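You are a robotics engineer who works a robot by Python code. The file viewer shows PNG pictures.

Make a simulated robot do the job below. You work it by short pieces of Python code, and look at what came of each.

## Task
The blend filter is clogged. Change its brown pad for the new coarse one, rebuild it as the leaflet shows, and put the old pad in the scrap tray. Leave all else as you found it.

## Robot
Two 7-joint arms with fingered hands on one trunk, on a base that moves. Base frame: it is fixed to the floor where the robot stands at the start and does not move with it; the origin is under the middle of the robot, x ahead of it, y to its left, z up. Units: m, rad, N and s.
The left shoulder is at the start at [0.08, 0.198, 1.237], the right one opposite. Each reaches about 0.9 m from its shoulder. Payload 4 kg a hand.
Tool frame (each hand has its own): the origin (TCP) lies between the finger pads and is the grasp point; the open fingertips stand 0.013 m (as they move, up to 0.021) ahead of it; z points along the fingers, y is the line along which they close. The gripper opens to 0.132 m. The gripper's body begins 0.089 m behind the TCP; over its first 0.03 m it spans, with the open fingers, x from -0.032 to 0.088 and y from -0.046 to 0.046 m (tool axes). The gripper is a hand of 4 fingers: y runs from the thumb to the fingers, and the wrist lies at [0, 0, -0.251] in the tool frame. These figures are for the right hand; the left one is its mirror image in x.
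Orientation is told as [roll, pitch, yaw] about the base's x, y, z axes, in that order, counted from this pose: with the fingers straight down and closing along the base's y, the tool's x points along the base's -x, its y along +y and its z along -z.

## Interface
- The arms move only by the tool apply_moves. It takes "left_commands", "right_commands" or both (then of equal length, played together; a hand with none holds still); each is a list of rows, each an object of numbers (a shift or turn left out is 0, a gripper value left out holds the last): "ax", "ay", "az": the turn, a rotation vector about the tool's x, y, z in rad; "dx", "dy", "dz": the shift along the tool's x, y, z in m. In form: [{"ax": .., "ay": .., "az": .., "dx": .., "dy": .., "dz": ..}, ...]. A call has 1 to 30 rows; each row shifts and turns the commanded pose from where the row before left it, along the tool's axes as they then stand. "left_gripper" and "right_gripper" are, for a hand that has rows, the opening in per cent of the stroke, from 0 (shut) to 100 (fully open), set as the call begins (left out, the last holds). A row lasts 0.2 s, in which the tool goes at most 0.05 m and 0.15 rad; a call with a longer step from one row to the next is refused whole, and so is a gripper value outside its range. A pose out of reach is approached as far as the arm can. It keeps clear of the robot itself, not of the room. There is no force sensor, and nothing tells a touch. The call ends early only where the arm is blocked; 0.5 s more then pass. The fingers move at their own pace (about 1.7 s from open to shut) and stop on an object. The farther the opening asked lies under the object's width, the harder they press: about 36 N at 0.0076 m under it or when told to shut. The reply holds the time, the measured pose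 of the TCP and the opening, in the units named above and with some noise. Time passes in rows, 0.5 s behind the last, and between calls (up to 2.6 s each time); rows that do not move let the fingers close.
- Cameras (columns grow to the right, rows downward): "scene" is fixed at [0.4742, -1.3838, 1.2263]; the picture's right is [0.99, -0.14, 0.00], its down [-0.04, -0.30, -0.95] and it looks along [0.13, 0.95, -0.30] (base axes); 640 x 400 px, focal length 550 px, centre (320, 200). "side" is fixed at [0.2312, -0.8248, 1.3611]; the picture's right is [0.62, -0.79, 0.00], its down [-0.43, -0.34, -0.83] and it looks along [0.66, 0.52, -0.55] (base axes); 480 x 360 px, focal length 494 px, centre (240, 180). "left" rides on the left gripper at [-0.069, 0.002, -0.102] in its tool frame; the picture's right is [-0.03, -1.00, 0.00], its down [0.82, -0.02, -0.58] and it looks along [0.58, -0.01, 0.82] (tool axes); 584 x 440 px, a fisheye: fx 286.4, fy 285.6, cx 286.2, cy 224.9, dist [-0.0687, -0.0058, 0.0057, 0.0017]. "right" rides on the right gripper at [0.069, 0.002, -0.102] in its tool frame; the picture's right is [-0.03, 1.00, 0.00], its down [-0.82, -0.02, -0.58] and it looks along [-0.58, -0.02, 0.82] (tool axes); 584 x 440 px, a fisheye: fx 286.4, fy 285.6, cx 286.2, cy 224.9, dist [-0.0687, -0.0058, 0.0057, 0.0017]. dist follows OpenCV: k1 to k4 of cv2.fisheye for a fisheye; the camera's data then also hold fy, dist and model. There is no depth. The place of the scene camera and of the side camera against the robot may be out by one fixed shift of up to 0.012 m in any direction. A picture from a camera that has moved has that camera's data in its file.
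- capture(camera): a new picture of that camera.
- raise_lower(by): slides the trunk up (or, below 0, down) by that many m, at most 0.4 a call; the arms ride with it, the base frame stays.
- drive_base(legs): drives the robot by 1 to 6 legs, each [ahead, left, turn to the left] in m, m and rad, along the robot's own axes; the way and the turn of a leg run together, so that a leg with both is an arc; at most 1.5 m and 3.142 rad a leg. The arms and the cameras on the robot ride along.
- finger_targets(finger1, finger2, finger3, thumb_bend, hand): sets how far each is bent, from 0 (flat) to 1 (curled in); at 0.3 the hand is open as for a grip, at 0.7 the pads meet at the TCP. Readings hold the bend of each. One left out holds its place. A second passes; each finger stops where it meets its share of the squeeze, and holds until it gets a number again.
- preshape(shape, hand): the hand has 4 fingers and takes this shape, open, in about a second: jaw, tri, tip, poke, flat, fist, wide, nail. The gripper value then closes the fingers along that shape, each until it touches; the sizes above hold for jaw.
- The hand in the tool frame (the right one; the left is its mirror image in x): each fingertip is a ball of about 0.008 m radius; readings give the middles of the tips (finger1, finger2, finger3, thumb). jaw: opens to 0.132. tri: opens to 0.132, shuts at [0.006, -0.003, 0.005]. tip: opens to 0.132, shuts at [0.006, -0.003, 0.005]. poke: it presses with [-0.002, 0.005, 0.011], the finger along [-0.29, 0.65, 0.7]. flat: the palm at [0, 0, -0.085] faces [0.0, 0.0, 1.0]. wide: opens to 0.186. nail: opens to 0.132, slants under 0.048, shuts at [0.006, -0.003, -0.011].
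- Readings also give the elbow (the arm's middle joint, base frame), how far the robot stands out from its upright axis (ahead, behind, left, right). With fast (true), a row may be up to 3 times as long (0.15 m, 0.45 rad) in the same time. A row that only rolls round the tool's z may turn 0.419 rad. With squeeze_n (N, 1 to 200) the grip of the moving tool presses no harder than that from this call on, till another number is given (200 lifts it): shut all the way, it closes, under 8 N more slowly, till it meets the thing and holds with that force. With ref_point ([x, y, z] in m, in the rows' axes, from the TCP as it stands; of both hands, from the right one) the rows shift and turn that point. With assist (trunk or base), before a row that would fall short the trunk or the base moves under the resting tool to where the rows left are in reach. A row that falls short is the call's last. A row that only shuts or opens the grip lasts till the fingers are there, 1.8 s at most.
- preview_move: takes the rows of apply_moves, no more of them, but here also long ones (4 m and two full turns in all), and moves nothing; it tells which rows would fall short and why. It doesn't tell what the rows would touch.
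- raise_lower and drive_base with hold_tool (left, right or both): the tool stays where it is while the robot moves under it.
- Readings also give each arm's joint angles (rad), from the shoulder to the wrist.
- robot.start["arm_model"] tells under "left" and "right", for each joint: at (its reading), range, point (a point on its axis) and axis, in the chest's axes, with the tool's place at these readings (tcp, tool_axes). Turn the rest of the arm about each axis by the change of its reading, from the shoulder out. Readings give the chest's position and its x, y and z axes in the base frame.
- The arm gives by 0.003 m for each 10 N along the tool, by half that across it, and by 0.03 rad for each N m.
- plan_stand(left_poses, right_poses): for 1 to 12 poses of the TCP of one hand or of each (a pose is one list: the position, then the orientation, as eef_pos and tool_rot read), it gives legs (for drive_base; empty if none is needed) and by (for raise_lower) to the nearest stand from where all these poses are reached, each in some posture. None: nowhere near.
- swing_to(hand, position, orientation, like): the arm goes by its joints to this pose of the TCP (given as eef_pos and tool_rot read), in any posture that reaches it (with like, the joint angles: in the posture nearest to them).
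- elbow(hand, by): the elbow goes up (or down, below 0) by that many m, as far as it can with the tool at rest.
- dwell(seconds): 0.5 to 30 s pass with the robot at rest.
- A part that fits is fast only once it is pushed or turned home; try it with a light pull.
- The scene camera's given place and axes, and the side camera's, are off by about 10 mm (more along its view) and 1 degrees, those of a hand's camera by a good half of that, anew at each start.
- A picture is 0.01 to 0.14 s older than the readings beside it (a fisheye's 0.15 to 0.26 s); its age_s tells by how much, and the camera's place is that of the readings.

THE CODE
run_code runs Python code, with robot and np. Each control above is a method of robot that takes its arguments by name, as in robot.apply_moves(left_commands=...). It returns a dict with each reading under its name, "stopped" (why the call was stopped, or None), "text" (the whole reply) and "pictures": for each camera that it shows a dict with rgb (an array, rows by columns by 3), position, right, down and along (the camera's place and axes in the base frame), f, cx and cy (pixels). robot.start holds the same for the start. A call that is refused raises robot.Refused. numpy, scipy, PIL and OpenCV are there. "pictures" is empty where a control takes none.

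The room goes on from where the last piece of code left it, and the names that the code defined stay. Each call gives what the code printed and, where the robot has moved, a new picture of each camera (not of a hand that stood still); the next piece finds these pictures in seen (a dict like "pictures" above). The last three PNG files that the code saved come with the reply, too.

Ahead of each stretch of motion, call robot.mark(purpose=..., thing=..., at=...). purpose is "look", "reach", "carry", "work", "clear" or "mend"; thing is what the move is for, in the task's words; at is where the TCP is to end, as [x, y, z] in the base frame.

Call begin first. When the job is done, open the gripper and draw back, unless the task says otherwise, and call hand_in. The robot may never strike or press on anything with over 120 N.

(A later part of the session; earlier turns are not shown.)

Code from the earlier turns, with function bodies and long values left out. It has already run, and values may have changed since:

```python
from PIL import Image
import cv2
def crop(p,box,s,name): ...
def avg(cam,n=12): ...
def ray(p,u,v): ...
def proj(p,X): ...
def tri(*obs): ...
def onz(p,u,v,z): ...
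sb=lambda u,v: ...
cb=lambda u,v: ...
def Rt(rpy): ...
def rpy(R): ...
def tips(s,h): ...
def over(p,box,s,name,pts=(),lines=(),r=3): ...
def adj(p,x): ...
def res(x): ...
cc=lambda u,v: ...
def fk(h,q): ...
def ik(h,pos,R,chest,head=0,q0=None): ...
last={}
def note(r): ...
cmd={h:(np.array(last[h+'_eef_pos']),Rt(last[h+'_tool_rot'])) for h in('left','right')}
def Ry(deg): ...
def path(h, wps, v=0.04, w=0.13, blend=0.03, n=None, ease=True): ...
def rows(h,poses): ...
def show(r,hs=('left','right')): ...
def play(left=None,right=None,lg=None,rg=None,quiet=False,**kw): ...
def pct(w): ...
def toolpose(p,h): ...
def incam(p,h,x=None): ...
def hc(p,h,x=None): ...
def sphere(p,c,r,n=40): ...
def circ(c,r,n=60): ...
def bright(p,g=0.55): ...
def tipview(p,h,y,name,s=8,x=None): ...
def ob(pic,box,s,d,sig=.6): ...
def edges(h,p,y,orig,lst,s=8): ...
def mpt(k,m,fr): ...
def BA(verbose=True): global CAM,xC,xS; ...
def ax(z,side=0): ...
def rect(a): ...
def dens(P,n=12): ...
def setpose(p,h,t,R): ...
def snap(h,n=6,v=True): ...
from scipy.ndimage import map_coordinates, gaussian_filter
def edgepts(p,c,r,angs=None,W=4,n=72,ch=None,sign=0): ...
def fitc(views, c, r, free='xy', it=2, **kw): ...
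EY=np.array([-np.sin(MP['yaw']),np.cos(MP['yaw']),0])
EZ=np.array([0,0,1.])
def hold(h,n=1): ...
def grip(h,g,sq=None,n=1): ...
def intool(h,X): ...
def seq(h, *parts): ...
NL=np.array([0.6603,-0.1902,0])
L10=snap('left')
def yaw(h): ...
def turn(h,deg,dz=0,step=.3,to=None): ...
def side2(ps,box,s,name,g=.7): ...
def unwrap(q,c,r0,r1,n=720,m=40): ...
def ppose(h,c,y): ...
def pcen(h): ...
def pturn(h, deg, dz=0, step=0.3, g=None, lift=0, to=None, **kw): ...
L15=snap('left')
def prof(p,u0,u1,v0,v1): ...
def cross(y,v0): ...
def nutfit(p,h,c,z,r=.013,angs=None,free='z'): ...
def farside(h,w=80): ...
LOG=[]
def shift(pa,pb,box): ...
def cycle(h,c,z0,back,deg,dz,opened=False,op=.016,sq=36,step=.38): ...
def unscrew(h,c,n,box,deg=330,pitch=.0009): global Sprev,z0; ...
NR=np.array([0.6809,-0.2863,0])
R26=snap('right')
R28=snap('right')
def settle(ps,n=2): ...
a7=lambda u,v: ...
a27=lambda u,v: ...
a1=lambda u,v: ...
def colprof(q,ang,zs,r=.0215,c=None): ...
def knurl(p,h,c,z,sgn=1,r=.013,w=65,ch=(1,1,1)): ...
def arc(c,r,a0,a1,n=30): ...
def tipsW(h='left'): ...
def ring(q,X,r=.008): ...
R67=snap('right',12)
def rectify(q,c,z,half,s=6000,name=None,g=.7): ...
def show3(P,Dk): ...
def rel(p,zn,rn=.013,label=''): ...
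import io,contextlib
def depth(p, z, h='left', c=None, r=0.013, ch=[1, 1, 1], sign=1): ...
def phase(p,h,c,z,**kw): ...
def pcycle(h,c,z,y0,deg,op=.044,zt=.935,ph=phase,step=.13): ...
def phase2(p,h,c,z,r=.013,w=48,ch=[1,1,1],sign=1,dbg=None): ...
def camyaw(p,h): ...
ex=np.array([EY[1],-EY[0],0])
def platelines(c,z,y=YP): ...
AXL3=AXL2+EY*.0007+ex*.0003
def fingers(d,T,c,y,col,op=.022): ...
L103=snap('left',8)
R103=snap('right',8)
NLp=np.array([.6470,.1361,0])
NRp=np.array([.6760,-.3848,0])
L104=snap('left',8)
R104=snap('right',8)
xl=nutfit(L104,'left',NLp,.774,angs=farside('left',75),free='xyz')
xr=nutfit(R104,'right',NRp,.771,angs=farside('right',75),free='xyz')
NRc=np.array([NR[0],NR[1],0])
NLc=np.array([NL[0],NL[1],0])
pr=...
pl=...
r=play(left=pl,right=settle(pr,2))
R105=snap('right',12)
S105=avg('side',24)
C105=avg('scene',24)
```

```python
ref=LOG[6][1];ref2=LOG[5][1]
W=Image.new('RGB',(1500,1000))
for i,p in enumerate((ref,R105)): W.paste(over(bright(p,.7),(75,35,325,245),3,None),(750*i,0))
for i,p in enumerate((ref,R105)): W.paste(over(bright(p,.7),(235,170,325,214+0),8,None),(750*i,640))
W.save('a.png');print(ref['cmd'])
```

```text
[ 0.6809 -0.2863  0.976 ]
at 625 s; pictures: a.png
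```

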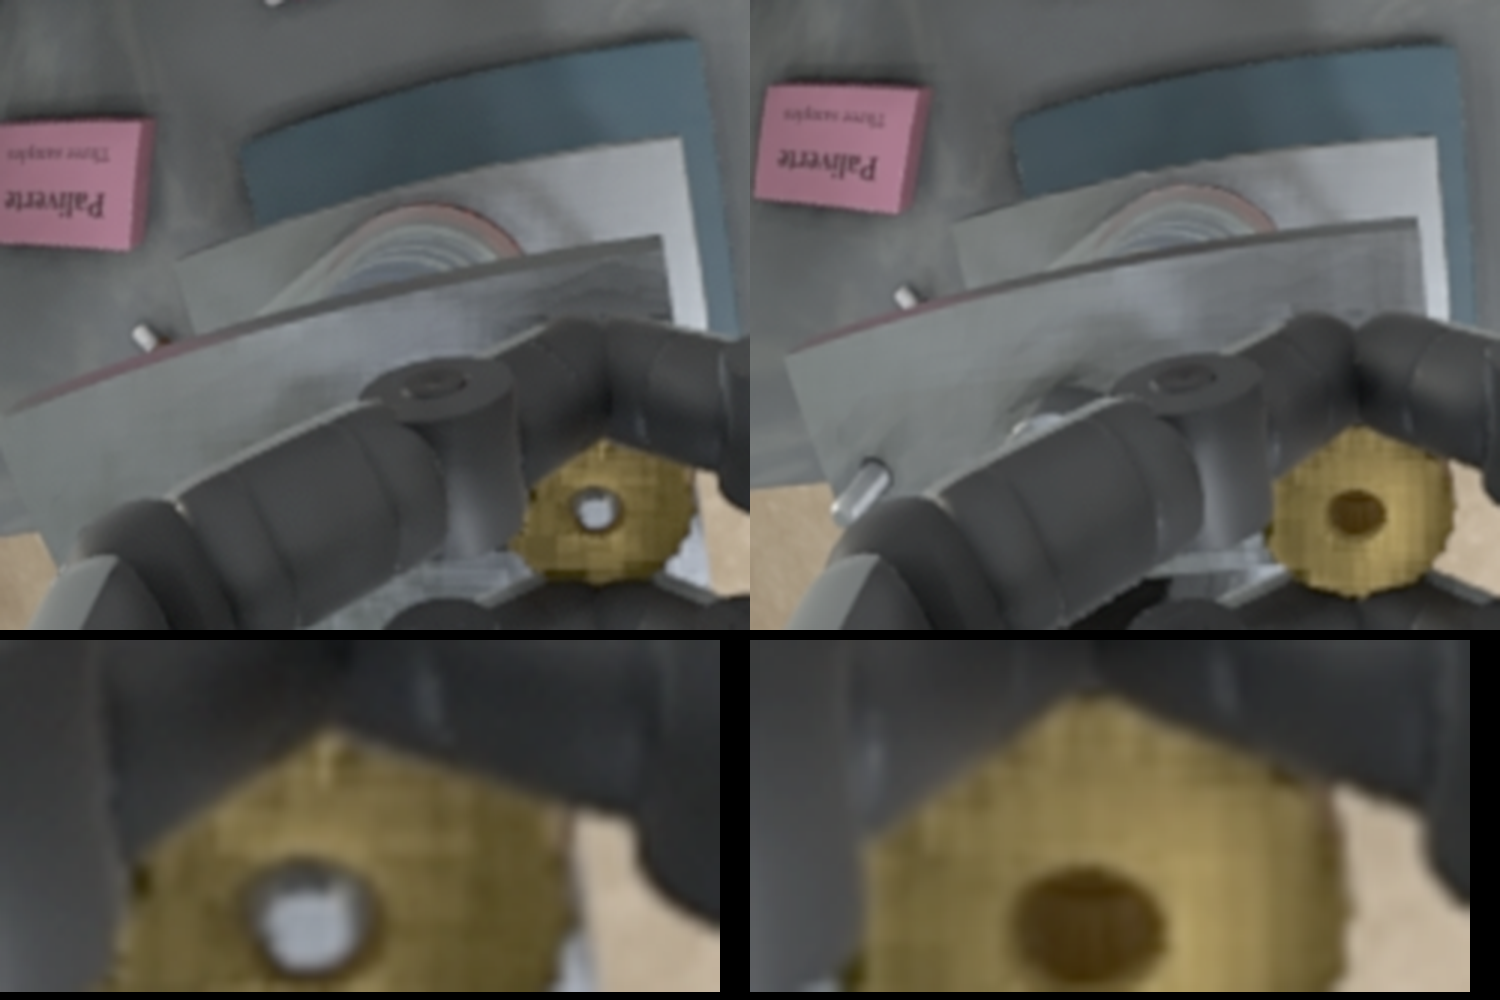

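```python
def corner(p,u,v,w=5):
    g=cv2.GaussianBlur(p['rgb'].astype(np.float32).mean(2),(0,0),.6);c=np.array([[[u,v]]],np.float32)
    cv2.cornerSubPix(g,c,(w,w),(-1,-1),(3,50,1e-3));return c[0,0]
qa,qb=hc(ref,'right'),hc(R105,'right')
U=lambda x,y,i:(75+(x-750*i)/3-.5,35+y/3-.5)
for n,z,a,b in (('mid corner',.8595,U(683,138,0),U(1436,138,1)),('top plate lower corner',.9437,U(661,236,0),U(1417,218,1)),('mid far corner',.8595,U(177,261,0),U(950,226,1))):
    ca,cb=corner(ref,*a,3),corner(R105,*b,3);A,B=onz(qa,*ca,z),onz(qb,*cb,z);print(n,np.round(ca-a,1),np.round(cb-b,1),A,B,B-A)
rod=onz(qa,235+310/8-.5,170+(925-640)/8-.5,.9707);print('rod in ref',rod)
for dz in(.002,.0033,.0045): 
    X=onz(qb,235+(1089-750)/8-.5,170+(926-640)/8-.5,.993-dz);print(dz,'hole now',X,intool('right',X))
lt=onz(qb,*U(845,513,1),.9707);lb=onz(qb,*U(875,472,1),.9542);print('left rod',lt,lb,lt-EY*.096)
```

```text
mid corner [-1.   0.1] [-0.4 -0.1] [ 0.7191 -0.2962  0.8595] [ 0.7175 -0.3     0.8595] [-0.0015 -0.0038  0.    ]
top plate lower corner [ 0.2 -0.4] [ 0.3 -0.2] [ 0.7121 -0.2901  0.9437] [ 0.7114 -0.2929  0.9437] [-0.0007 -0.0028  0.    ]
mid far corner [0.3 0.4] [ 2.2 -0.8] [ 0.6758 -0.1643  0.8595] [ 0.6877 -0.1653  0.8595] [ 0.0119 -0.001   0.    ]
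rod in ref [ 0.6793 -0.2861  0.9707]
0.002 hole now [ 0.6814 -0.2873  0.991 ] [0.0004 0.0011 0.002 ]
0.0033 hole now [ 0.6806 -0.2874  0.9897] [-0.0004  0.001   0.0033]
0.0045 hole now [ 0.6799 -0.2874  0.9885] [-0.0011  0.001   0.0045]
left rod [ 0.6594 -0.1919  0.9707] [ 0.6587 -0.1898  0.9542] [ 0.6803 -0.2856  0.9707]
at 625 s; pictures: none, as the robot has not moved
```

```python
A=np.array([onz(qa,*corner(ref,*U(683,138,0),3),.8595),onz(qa,*corner(ref,*U(661,236,0),3),.9437),onz(qa,*U(177,261,0),.8595),onz(qa,*U(5,415,0),.9542)])[:,:2]
B=np.array([onz(qb,*corner(R105,*U(1436,138,1),3),.8595),onz(qb,*corner(R105,*U(1417,218,1),3),.9437),onz(qb,*U(950,226,1),.8595),onz(qb,*U(787,357,1),.9542)])[:,:2]
def rigid(A,B,w):
    w=np.array(w,float)[:,None];ma,mb=(A*w).sum(0)/w.sum(),(B*w).sum(0)/w.sum();H=((A-ma)*w).T@(B-mb);th=np.arctan2(H[0,1]-H[1,0],H[0,0]+H[1,1]);R=np.array([[np.cos(th),-np.sin(th)],[np.sin(th),np.cos(th)]])
    return (lambda X:(np.array(X)[...,:2]-ma)@R.T+mb),np.degrees(th)
f,th=rigid(A,B,[1,1,.3,.3]);print('yaw',th,'res',(f(A)-B).round(4),'rod now',f(rod))
print('from top plate corner',B[1]-.030*ex[:2]+.014*EY[:2])
q7=hc(R67,'right');over(bright(q7,.7),(205,15,355,125),8,'a.png',pts=[np.r_[B[0],.8595],np.r_[NRc[:2],.9707],np.r_[NRc[:2],.8595]])
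```

```text
yaw -5.239612560660673 res [[ 0.      0.0007]
 [-0.0003  0.0004]
 [-0.0002 -0.0008]
 [ 0.0011 -0.0028]] rod now [ 0.6788 -0.2856]
from top plate corner [ 0.6791 -0.2858]
at 625 s; pictures: a.png
```

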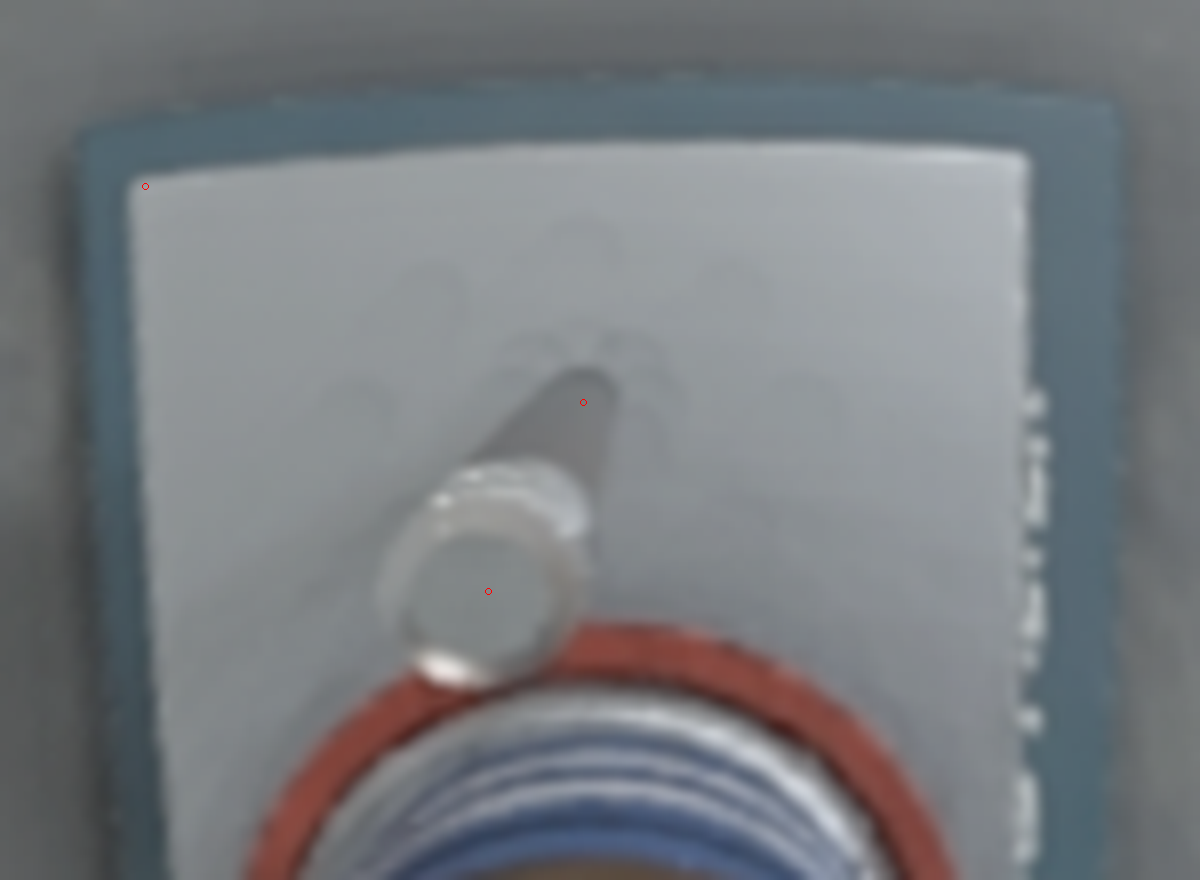

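```python
NRq=np.array([.6796,-.2848,0])
r=play(right=settle(path('right',[(NRq+EZ*.990,None),(NRq+EZ*.9775,None)],v=.003,blend=.001),1));print(r['right_fingertips'])
R106=snap('right',12)
side2([ref,R105,R106],(235,160,315,250),6,'a.png',.7)
crop(bright(avg('scene',16),.7),(315,115,375,185),13,'b.png')
```

```text
t 627.1 stopped None chest [0.2104, -0.0373, 1.3598]
  right [0.6795, -0.2837, 0.9798] [-0.003, 0.001, -3.004] w 0.0 cmd [ 0.6796 -0.2848  0.9775] q [0.257, -0.497, 1.471, 0.99, 2.107, 2.567, -2.904]
[[0.0176, 0.0069, 0.0046], [-0.0178, 0.0061, 0.0041], [-0.0176, -0.0052, 0.0052], [0.0188, -0.0041, 0.0055]]
right cam-cmd [-0.0008 -0.0019  0.0003] read-cmd [-0.0001  0.0011  0.0023] mean [-0.     -0.0004  0.0008] rot err [ 0.0011 -0.0016 -0.0015]
at 627 s; pictures: scene, right, side, a.png, b.png
```

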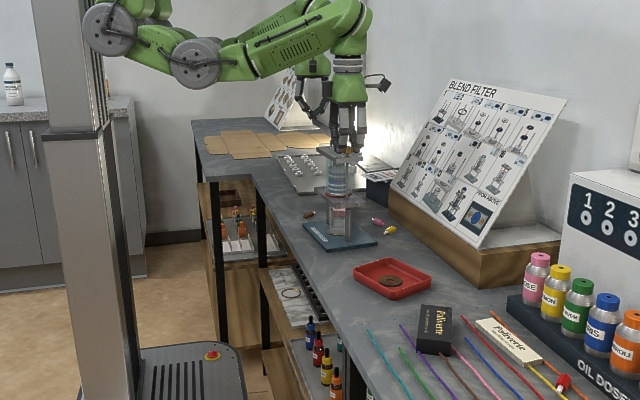

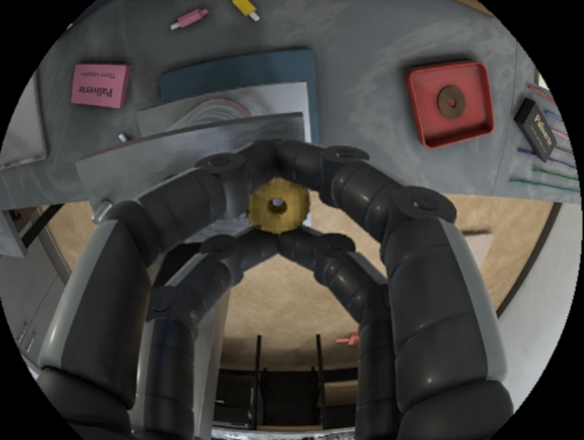

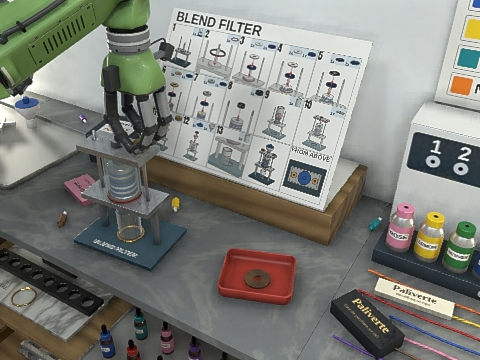

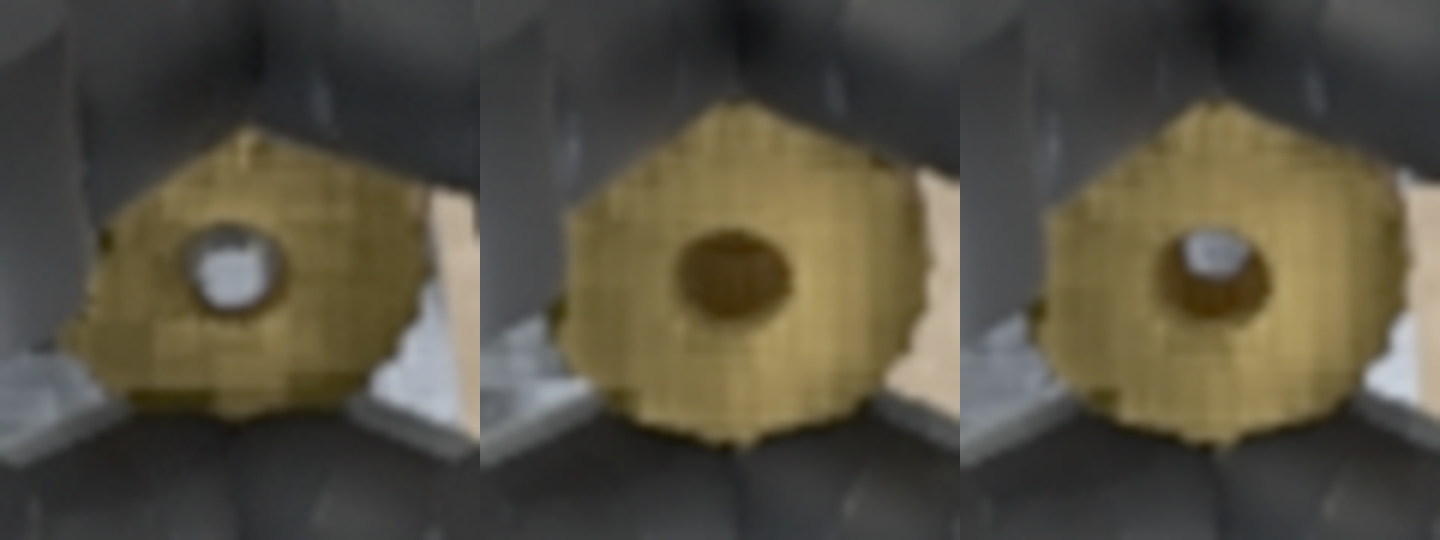

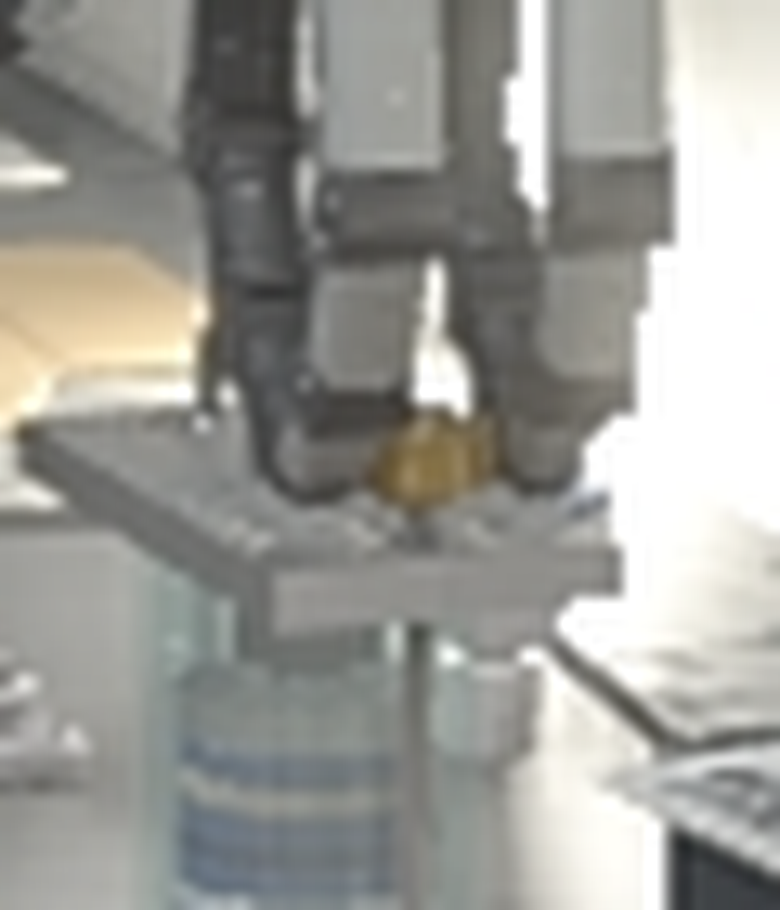

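```python
def depthB(p,h,c,z):
    q=hc(p,h);t,R=toolpose(p,h);y=np.degrees(rpy(R)[2])+(180 if h=='left' else 0)
    with contextlib.redirect_stdout(io.StringIO()): x=fitc([(q,y+np.r_[-100:101:5.])],c+EZ*z,.013,'xy',W=4,ch=[1,0,-1],sign=-1)
    u,v=proj(q,x[:3])[0];im=p['rgb'].astype(float)[...,2];vv=np.arange(-8,11,.1)
    s=np.mean([map_coordinates(im,[v+vv,np.full(len(vv),u+k)],order=1) for k in(-1.5,-.5,.5,1.5)],0)
    i=np.where(s>.85*s.max()+.15*s.min())[0][-1];lo=s[i:].min();j=i+np.argmax(s[i:]<(s.max()+lo)/2);return round(float(vv[j]),2)
print('unscrewing',[(165+335*k,depthB(LOG[4+k][0],'right',NRc,.9686+(165+335*k)/360*.001)) for k in range(5)])
robot.mark(purpose='work',thing='right brass nut',at=[.6805,-.2858,.9735])
NRs=np.array([.6805,-.2858,0])
p1=path('right',[(NRq+EZ*.9748,None)],v=.002,ease=False);keep=cmd['right'];cmd['right']=p1[-1]
p2=turn('right',-333,step=.36,to=NRs+EZ*.9735);cmd['right']=keep
r=play(right=p1+p2);print(r['right_fingertips'])
RS=[];tR=325
for i in range(2):
    a,b=cycle('right',NRs,.9737-tR/360*.001,-335,-335,-.0012,op=.020);RS.append((a,b))
    print('   before this stroke',tR,depthB(a,'right',NRs,.9729-tR/360*.001));tR+=330
side2([LOG[8][0],LOG[7][0],RS[0][0],RS[1][0]],(245,165,305,245),6,'a.png',.7)
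```

```text
unscrewing [(165, 10.9), (500, 10.9), (835, 10.9), (1170, 5.6), (1505, 10.9)]
t 631.5 stopped None chest [0.21, -0.0374, 1.3595]
  right [0.6802, -0.2851, 0.9741] [0.001, 0.006, -2.535] w 0.0 cmd [ 0.6805 -0.2858  0.9735] q [0.258, -0.349, 1.168, 1.251, 1.829, 2.882, 2.63]
[[0.0189, 0.0063, 0.0049], [-0.0177, 0.0038, 0.0028], [-0.0187, -0.0033, 0.0033], [0.019, -0.0034, 0.0053]]
t 640.6 cmd [ 0.6805 -0.2858  0.9716] read [0.6798, -0.2862, 0.9742] [-0.003, -0.002, -2.54] q7 -2.806 2.637 tips [ 0.0056  0.0048 -0.0045 -0.0026]
   before this stroke 325 5.7
t 649.8 cmd [ 0.6805 -0.2858  0.9707] read [0.6799, -0.2858, 0.9715] [-0.002, 0.001, -2.534] q7 -2.796 2.632 tips [ 0.005   0.0051 -0.0038 -0.0021]
   before this stroke 655 7.0
at 650 s; pictures: scene, right, side, a.png
```

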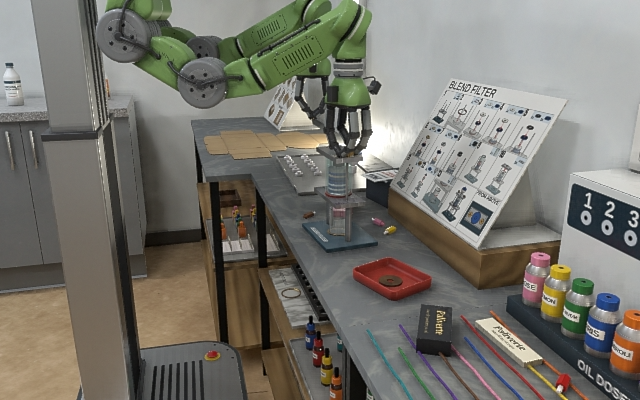

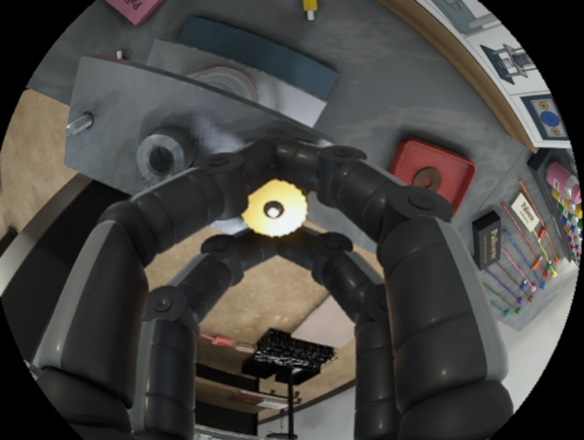

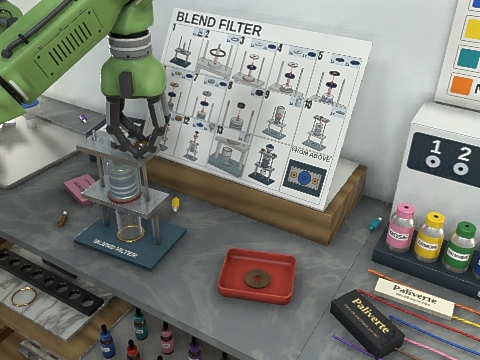

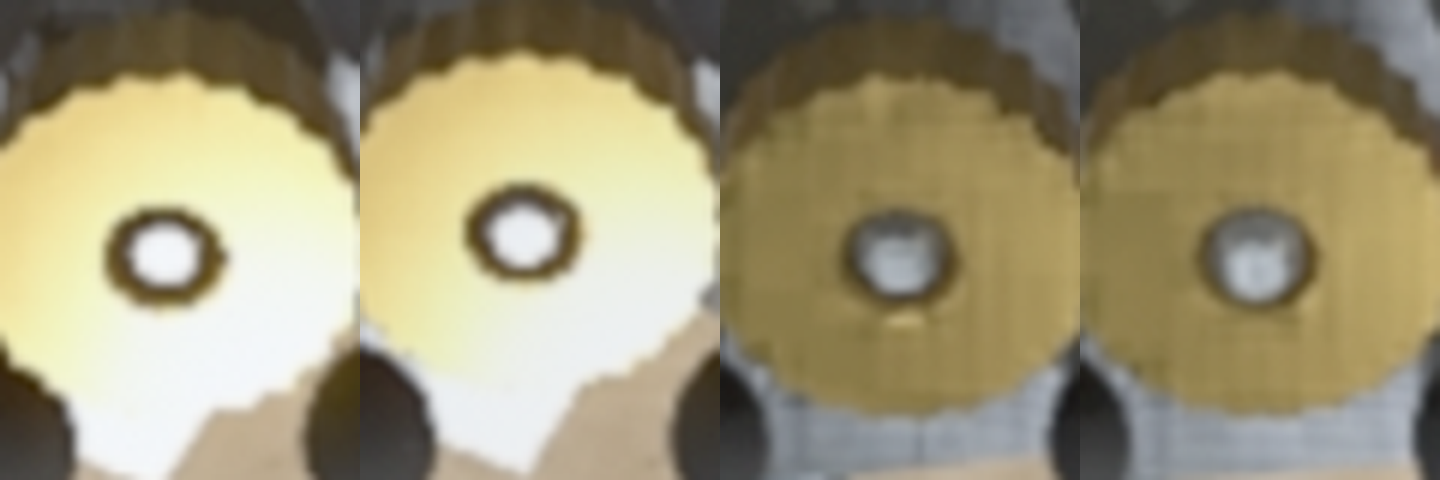

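```python
def prot(p,h,c,z,w=100):
    q=hc(p,h);t,R=toolpose(p,h);y=np.degrees(rpy(R)[2])+(180 if h=='left' else 0)
    with contextlib.redirect_stdout(io.StringIO()):
        x=fitc([(q,y+np.r_[-w:w+1:4.])],c+EZ*z,.013,'xy',W=4,ch=[1,0,-1],sign=-1,it=3)
    e=np.array([np.cos(np.radians(y)),np.sin(np.radians(y)),0]);e*=np.sign(e@(x[:3]-q['position']))
    u,v=proj(q,x[:3])[0];im=p['rgb'].astype(float)[...,2];vv=np.arange(-8,13,.1)
    s=np.mean([map_coordinates(im,[v+vv,np.full(len(vv),u+k)],order=1) for k in(-1.5,-.5,.5,1.5)],0)
    i=np.where(s>.85*s.max()+.15*s.min())[0][-1];lo=np.median(s[-15:]);j=i+np.argmax(s[i:]<(s.max()+lo)/2)
    hs=np.arange(-.006,.008,.0001);rowsv=proj(q,x[:3]+e*.002+np.outer(hs,EZ))[:,1]
    return round(float(np.interp(v+vv[j],rowsv,hs)*1000),2)
def farw(h,p): 
    return 100
for k,h,c,z in (('R25','right',NRc,.9686),('R26','right',NRc,.9686),('L10','left',NLc,.9704),('L15','left',NLc,.9704)):
    p=globals()[k];q=hc(p,h);t,R=toolpose(p,h);y=np.degrees(rpy(R)[2])+(180 if h=='left' else 0)
    print(k,prot(p,h,c,z),prot(p,h,c,z,60))
print([prot(a,'right',NRs,.972) for a,b in RS],[prot(LOG[k][1],'right',NRs,.971,60) for k in range(4,9)])
print(yaw('right'),[round(np.degrees(rpy(toolpose(a,'right')[1])[2])) for a,b in RS])
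```

```text
R25 -2.26 -2.26
R26 3.65 3.65
L10 3.85 3.78
L15 3.63 3.63
[0.84, 1.9] [2.73, 2.15, 2.14, 0.47, 3.55]
-145.0 [-170, -170]
at 650 s; pictures: none, as the robot has not moved
```

```python
r=play(right=settle(hold('right',1)+turn('right',300,to=NRs+EZ*.9709,step=.41),1),rg=pct(.020))
R107=snap('right',12);print(prot(R107,'right',NRs,.9695),prot(R107,'right',NRs,.9695,60),yaw('right'))
side2([RS[1][0],R107,R26],(235,160,315,265),6,'a.png',.7)
S107=avg('side',24);crop(bright(S107,.7),(70,105,185,200),8,'c.png')
```

```text
t 654.0 stopped None chest [0.2106, -0.0376, 1.3556]
  right [0.6804, -0.2856, 0.9719] [-0.005, -0.006, 2.704] w 0.0204 cmd [ 0.6805 -0.2858  0.9709] q [0.262, -0.578, 1.684, 0.754, 2.26, 2.368, -2.182]
right cam-cmd [ 0.0004 -0.0006 -0.0002] read-cmd [-0.0001  0.0002  0.001 ] mean [-0.0003 -0.0002  0.0011] rot err [ 0.0061  0.0028 -0.0014]
1.8 1.86 155.00000000000003
at 654 s; pictures: scene, right, side, a.png, c.png
```

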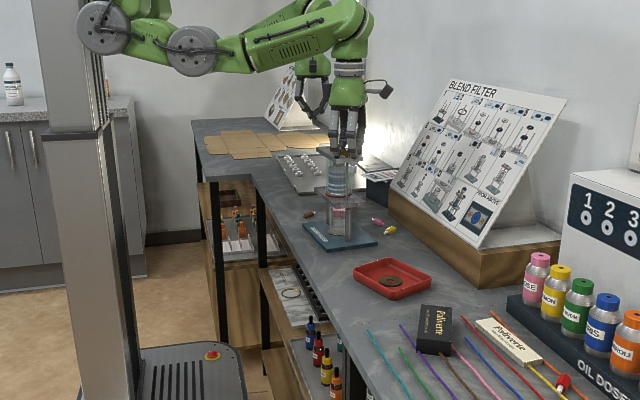

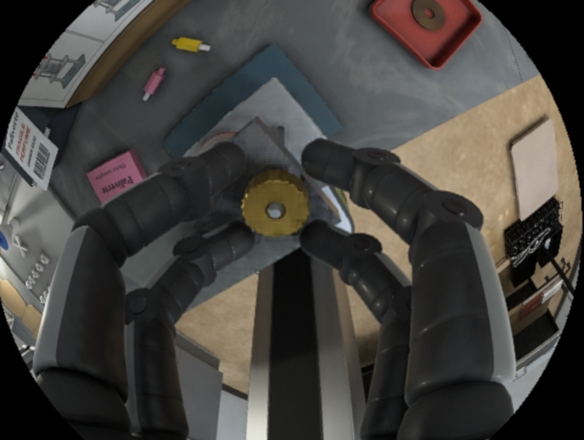

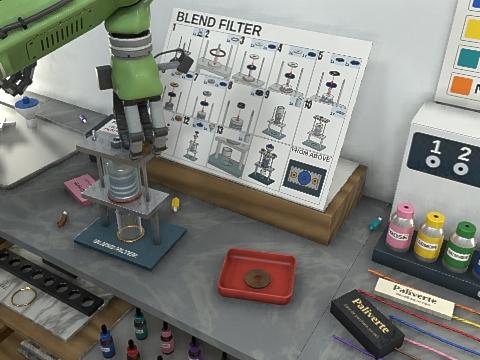

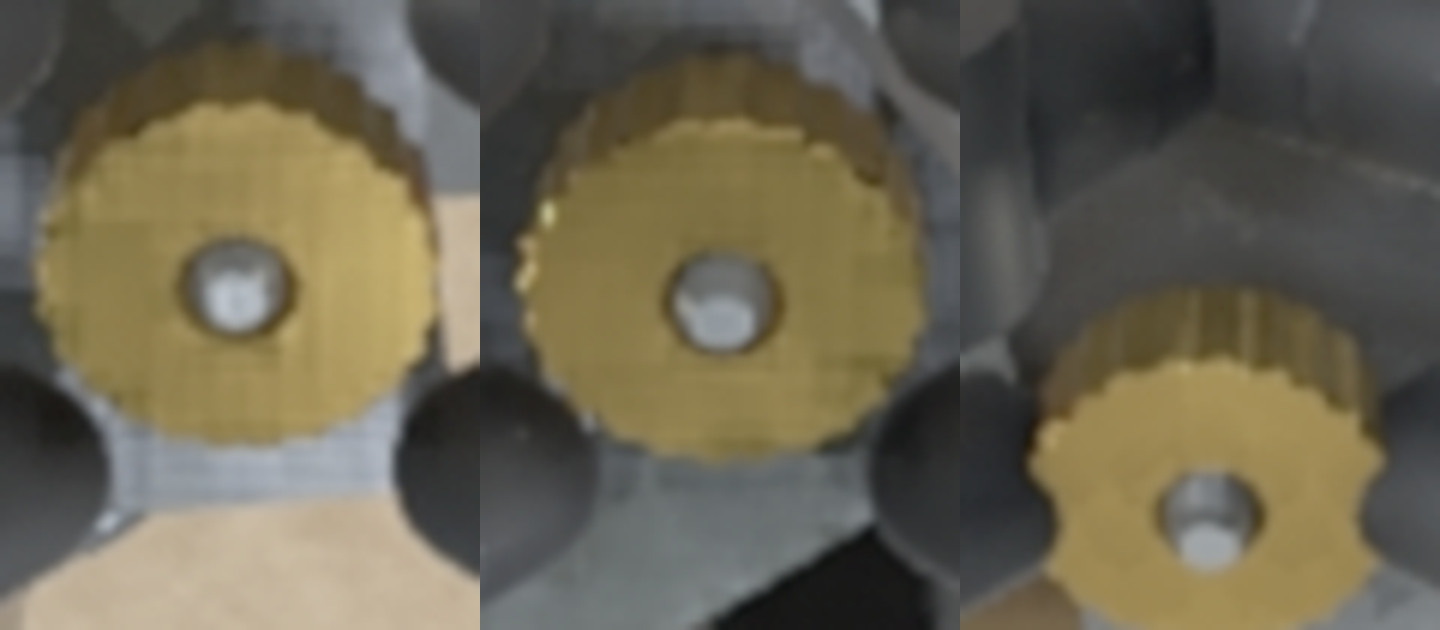

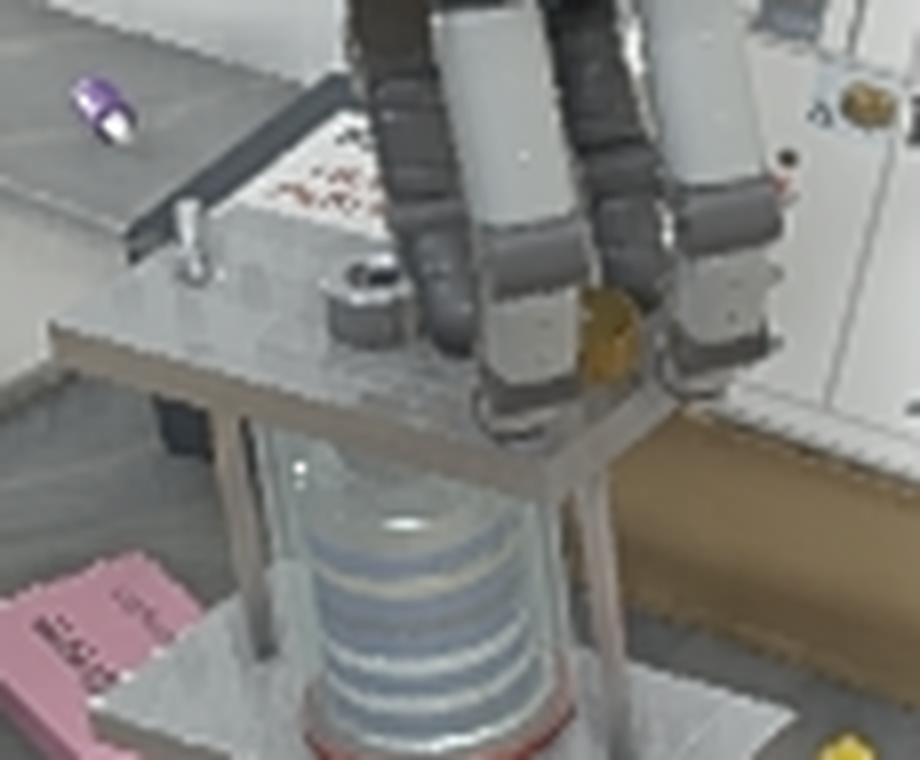

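```python
def prot2(p,h,c,z,w=100,dbg=False):
    q=hc(p,h);t,R=toolpose(p,h);y=np.degrees(rpy(R)[2])+(180 if h=='left' else 0)
    with contextlib.redirect_stdout(io.StringIO()):
        x=fitc([(q,y+np.r_[-w:w+1:4.])],c+EZ*z,.013,'xy',W=4,ch=[1,0,-1],sign=-1,it=3)
    u,v=proj(q,x[:3])[0];im=p['rgb'].astype(float)[...,2];Uu,V=np.meshgrid(np.arange(-5,5.01,.2),np.arange(-7,13.01,.2))
    s=map_coordinates(im,[v+V,u+Uu],order=3);top=np.percentile(s,93);wg=np.clip((s-.82*top)/(.1*top),0,1);vc=(wg*V).sum()/wg.sum()
    hs=np.arange(-.006,.008,.0001);rowsv=proj(q,x[:3]+np.outer(hs,EZ))[:,1]
    return round(float(np.interp(v+vc,rowsv,hs)*1000),2)
print('tight',prot2(R26,'right',NRc,.9686,60),prot2(L10,'left',NLc,.9704),prot2(L15,'left',NLc,.9704,60),'now',[prot2(p,'right',NRs,.971) for p in (RS[0][0],RS[1][0],R107)])
r=play(right=hold('right',1)+turn('right',-300,dz=-.0006,step=.38),rg=0,squeeze_n=36);tR+=295
r=play(right=settle(hold('right',1)+turn('right',150,to=NRs+EZ*.9704,step=.41),1),rg=pct(.020))
R108=snap('right',12);S108=avg('side',24)
print(prot2(R108,'right',NRs,.969),yaw('right'),'plate end',shift(S107,S108,(73,138,100,156)),'mid plate',shift(S107,S108,(80,186,100,200)))
side2([R107,R108,R26],(235,160,315,265),6,'a.png',.7)
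```

```text
tight 3.49 3.67 3.45 now [1.27, 1.76, 2.3]
t 657.7 stopped None chest [0.2072, -0.0385, 1.359]
  right [0.6772, -0.2854, 0.9745] [-0.003, 0.009, -2.534] w 0.0001 cmd [ 0.6805 -0.2858  0.9703] q [0.26, -0.38, 1.222, 1.204, 1.916, 2.794, 2.71]
t 660.9 stopped None chest [0.2119, -0.0394, 1.3528]
  right [0.684, -0.2863, 0.9745] [0.0, -0.01, 0.078] w 0.019 cmd [ 0.6805 -0.2858  0.9704] q [0.26, -0.51, 1.518, 0.939, 2.147, 2.515, 0.335]
right cam-cmd [ 0.0031 -0.0034  0.0033] read-cmd [ 0.0035 -0.0005  0.0041] mean [ 0.0001 -0.0003  0.0015] rot err [ 0.0002 -0.0113 -0.0094]
Traceback (most recent call last):
  File "code161", line 13, in <module>
    print(prot2(R108,'right',NRs,.969),yaw('right'),'plate end',shift(S107,S108,(73,138,100,156)),'mid plate',shift(S107,S108,(80,186,100,200)))
                                                                                                              ~~~~~^^^^^^^^^^^^^^^^^^^^^^^^^^^^
  File "code43", line 5, in shift
    c,W=cv2.findTransformECC(A,B,W,cv2.MOTION_TRANSLATION,(3,100,1e-6),None,1);return np.array([W[0,2]-box[0],W[1,2]-box[1]])
        ~~~~~~~~~~~~~~~~~~~~^^^^^^^^^^^^^^^^^^^^^^^^^^^^^^^^^^^^^^^^^^^^^^^^^^
cv2.error: OpenCV(4.12.0) /io/opencv/modules/video/src/ecc.cpp:574: error: (-7:Iterations do not converge) NaN encountered. in function 'findTransformECC'
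at 662 s; pictures: scene, right, side
```

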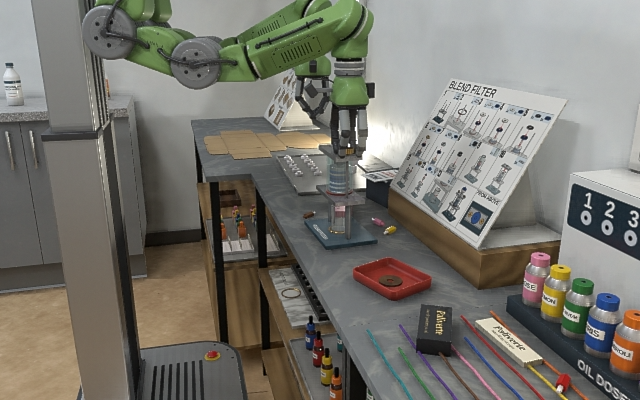

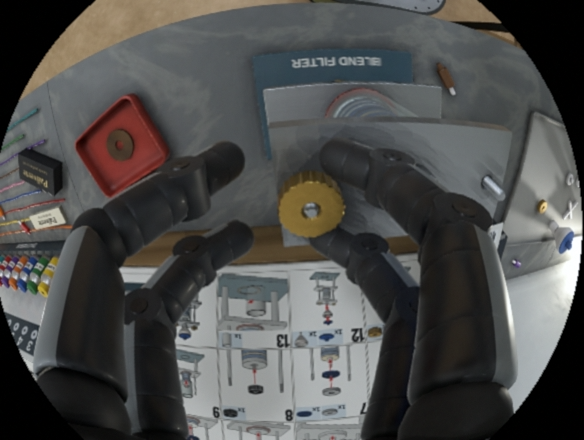

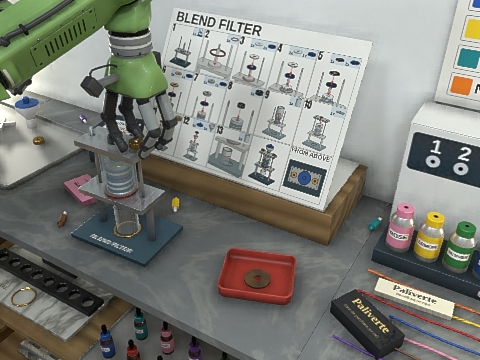

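```python
S108=avg('side',24);C108=avg('scene',24);R108=snap('right',12)
side2([S107,S108],(55,100,195,280),5,'a.png',.7)
side2([C105,C108],(290,120,390,260),7,'b.png',.8)
Image.fromarray(bright(R108,.7)['rgb']).resize((1168,880),Image.LANCZOS).save('c.png')
print(last['right_fingertips'],last['right_bend'],last['right_eef_pos'],last['right_tool_rot'],last['robot x, y, heading'],last['chest position'])
```

```text
right cam-cmd [0.0009 0.0019 0.0016] read-cmd [ 0.0035 -0.0005  0.0041] mean [ 0.0003 -0.0002  0.0017] rot err [ 0.0028 -0.0073 -0.008 ]
[[0.0181, 0.0086, 0.0019], [-0.0183, 0.016, 0.0051], [-0.0179, -0.0185, 0.0058], [0.0188, -0.0183, 0.0055]] [0.71, 0.66, 0.64, 0.64] [0.684, -0.2863, 0.9745] [0.0, -0.01, 0.078] [0.2057, -0.0368, 0.1] [0.2119, -0.0394, 1.3528]
at 667 s; pictures: a.png, b.png, c.png
```

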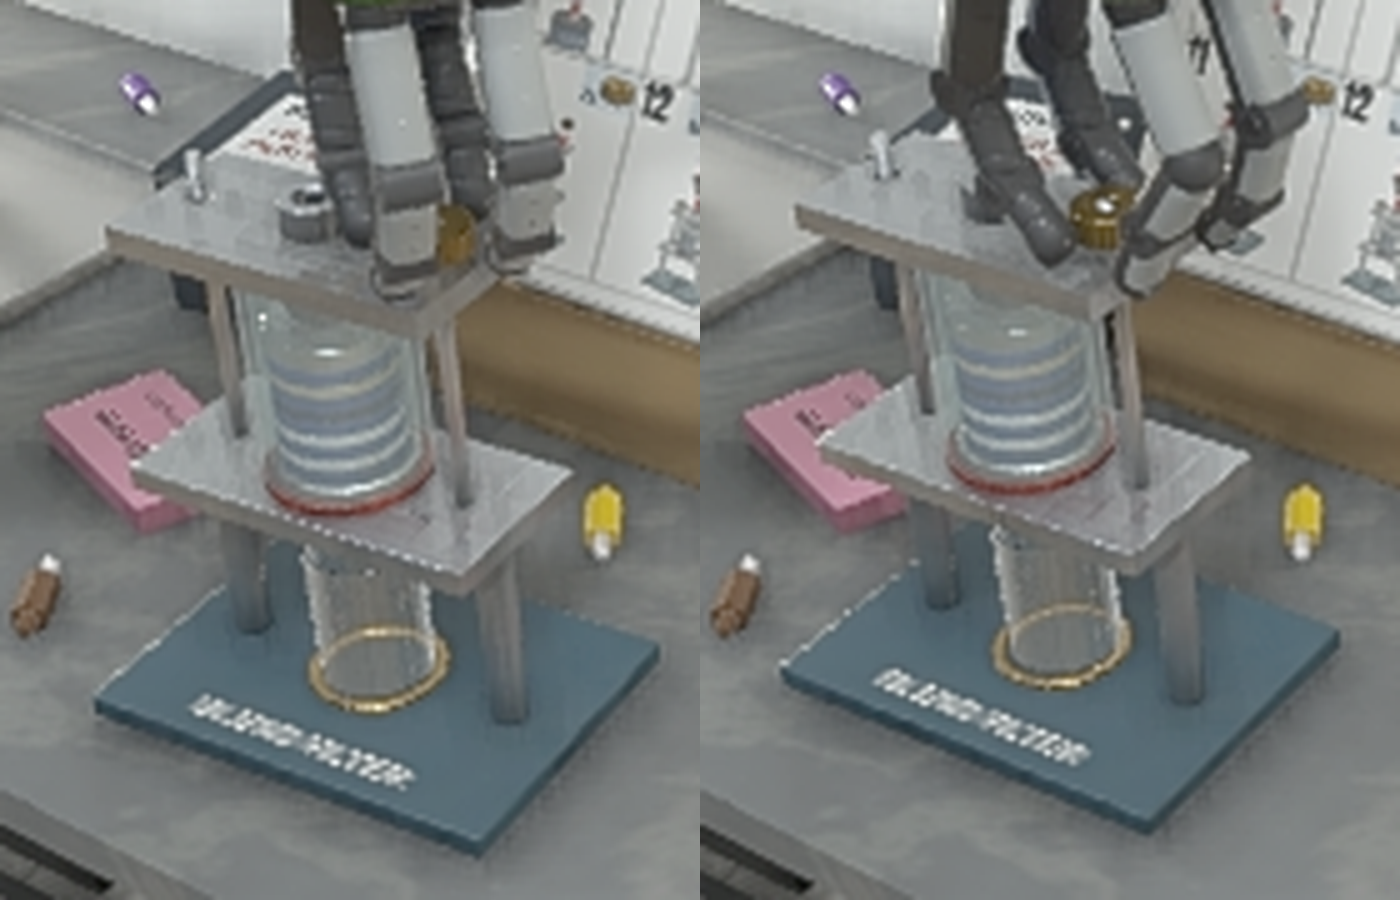

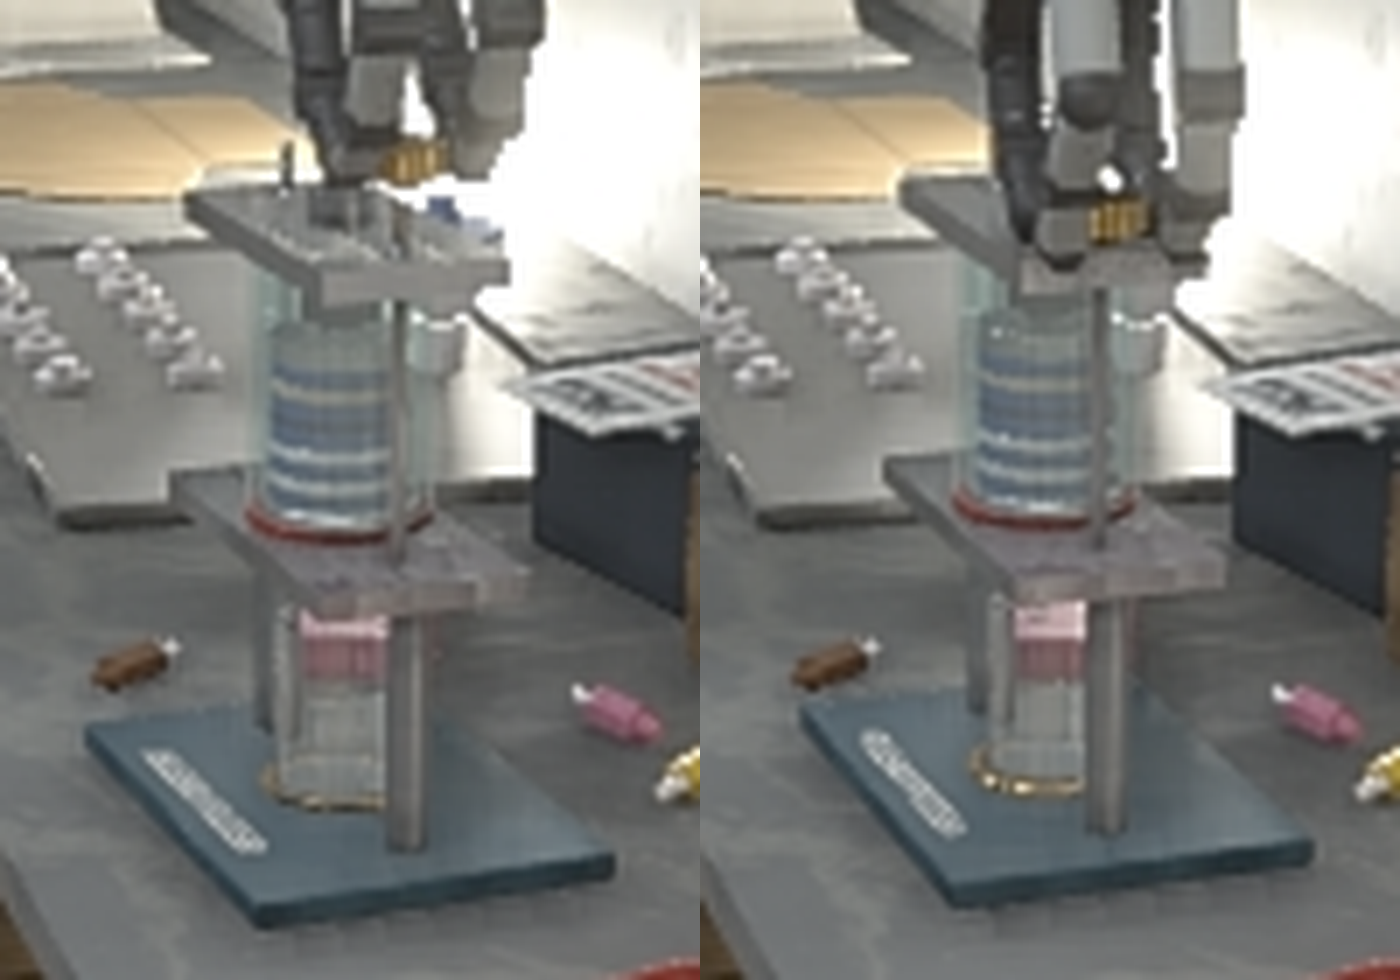

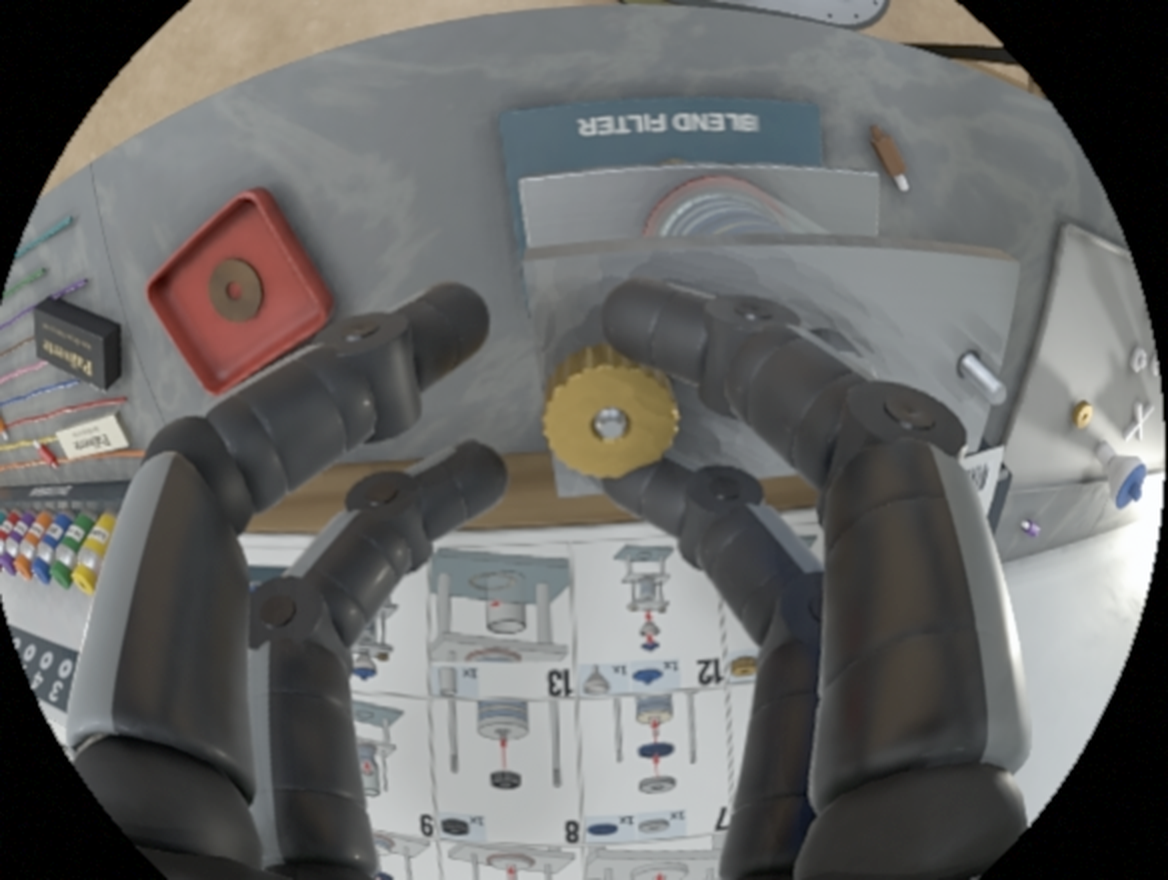

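```python
L108=snap('left',12);print(last['left_fingertips'],last['left_bend'],last['left_eef_pos'])
Image.fromarray(bright(L108,.7)['rgb']).resize((1168,880),Image.LANCZOS).save('a.png')
side2([S107,S108],(0,90,100,200),7,'b.png',.8)
side2([C105,C108],(270,50,390,200),6,'c.png',.9)
```

```text
left cam-cmd [-0.0002  0.0023  0.004 ] read-cmd [ 0.0003 -0.0014  0.0017] mean [-0.0004 -0.0003  0.003 ] rot err [ 0.0025  0.0036 -0.0042]
[[-0.0185, 0.0037, 0.0042], [0.0183, 0.002, 0.0035], [0.0179, -0.005, 0.0036], [-0.0178, -0.0019, 0.0039]] [0.71, 0.73, 0.72, 0.7] [0.6453, 0.0186, 1.0017]
at 670 s; pictures: a.png, b.png, c.png
```

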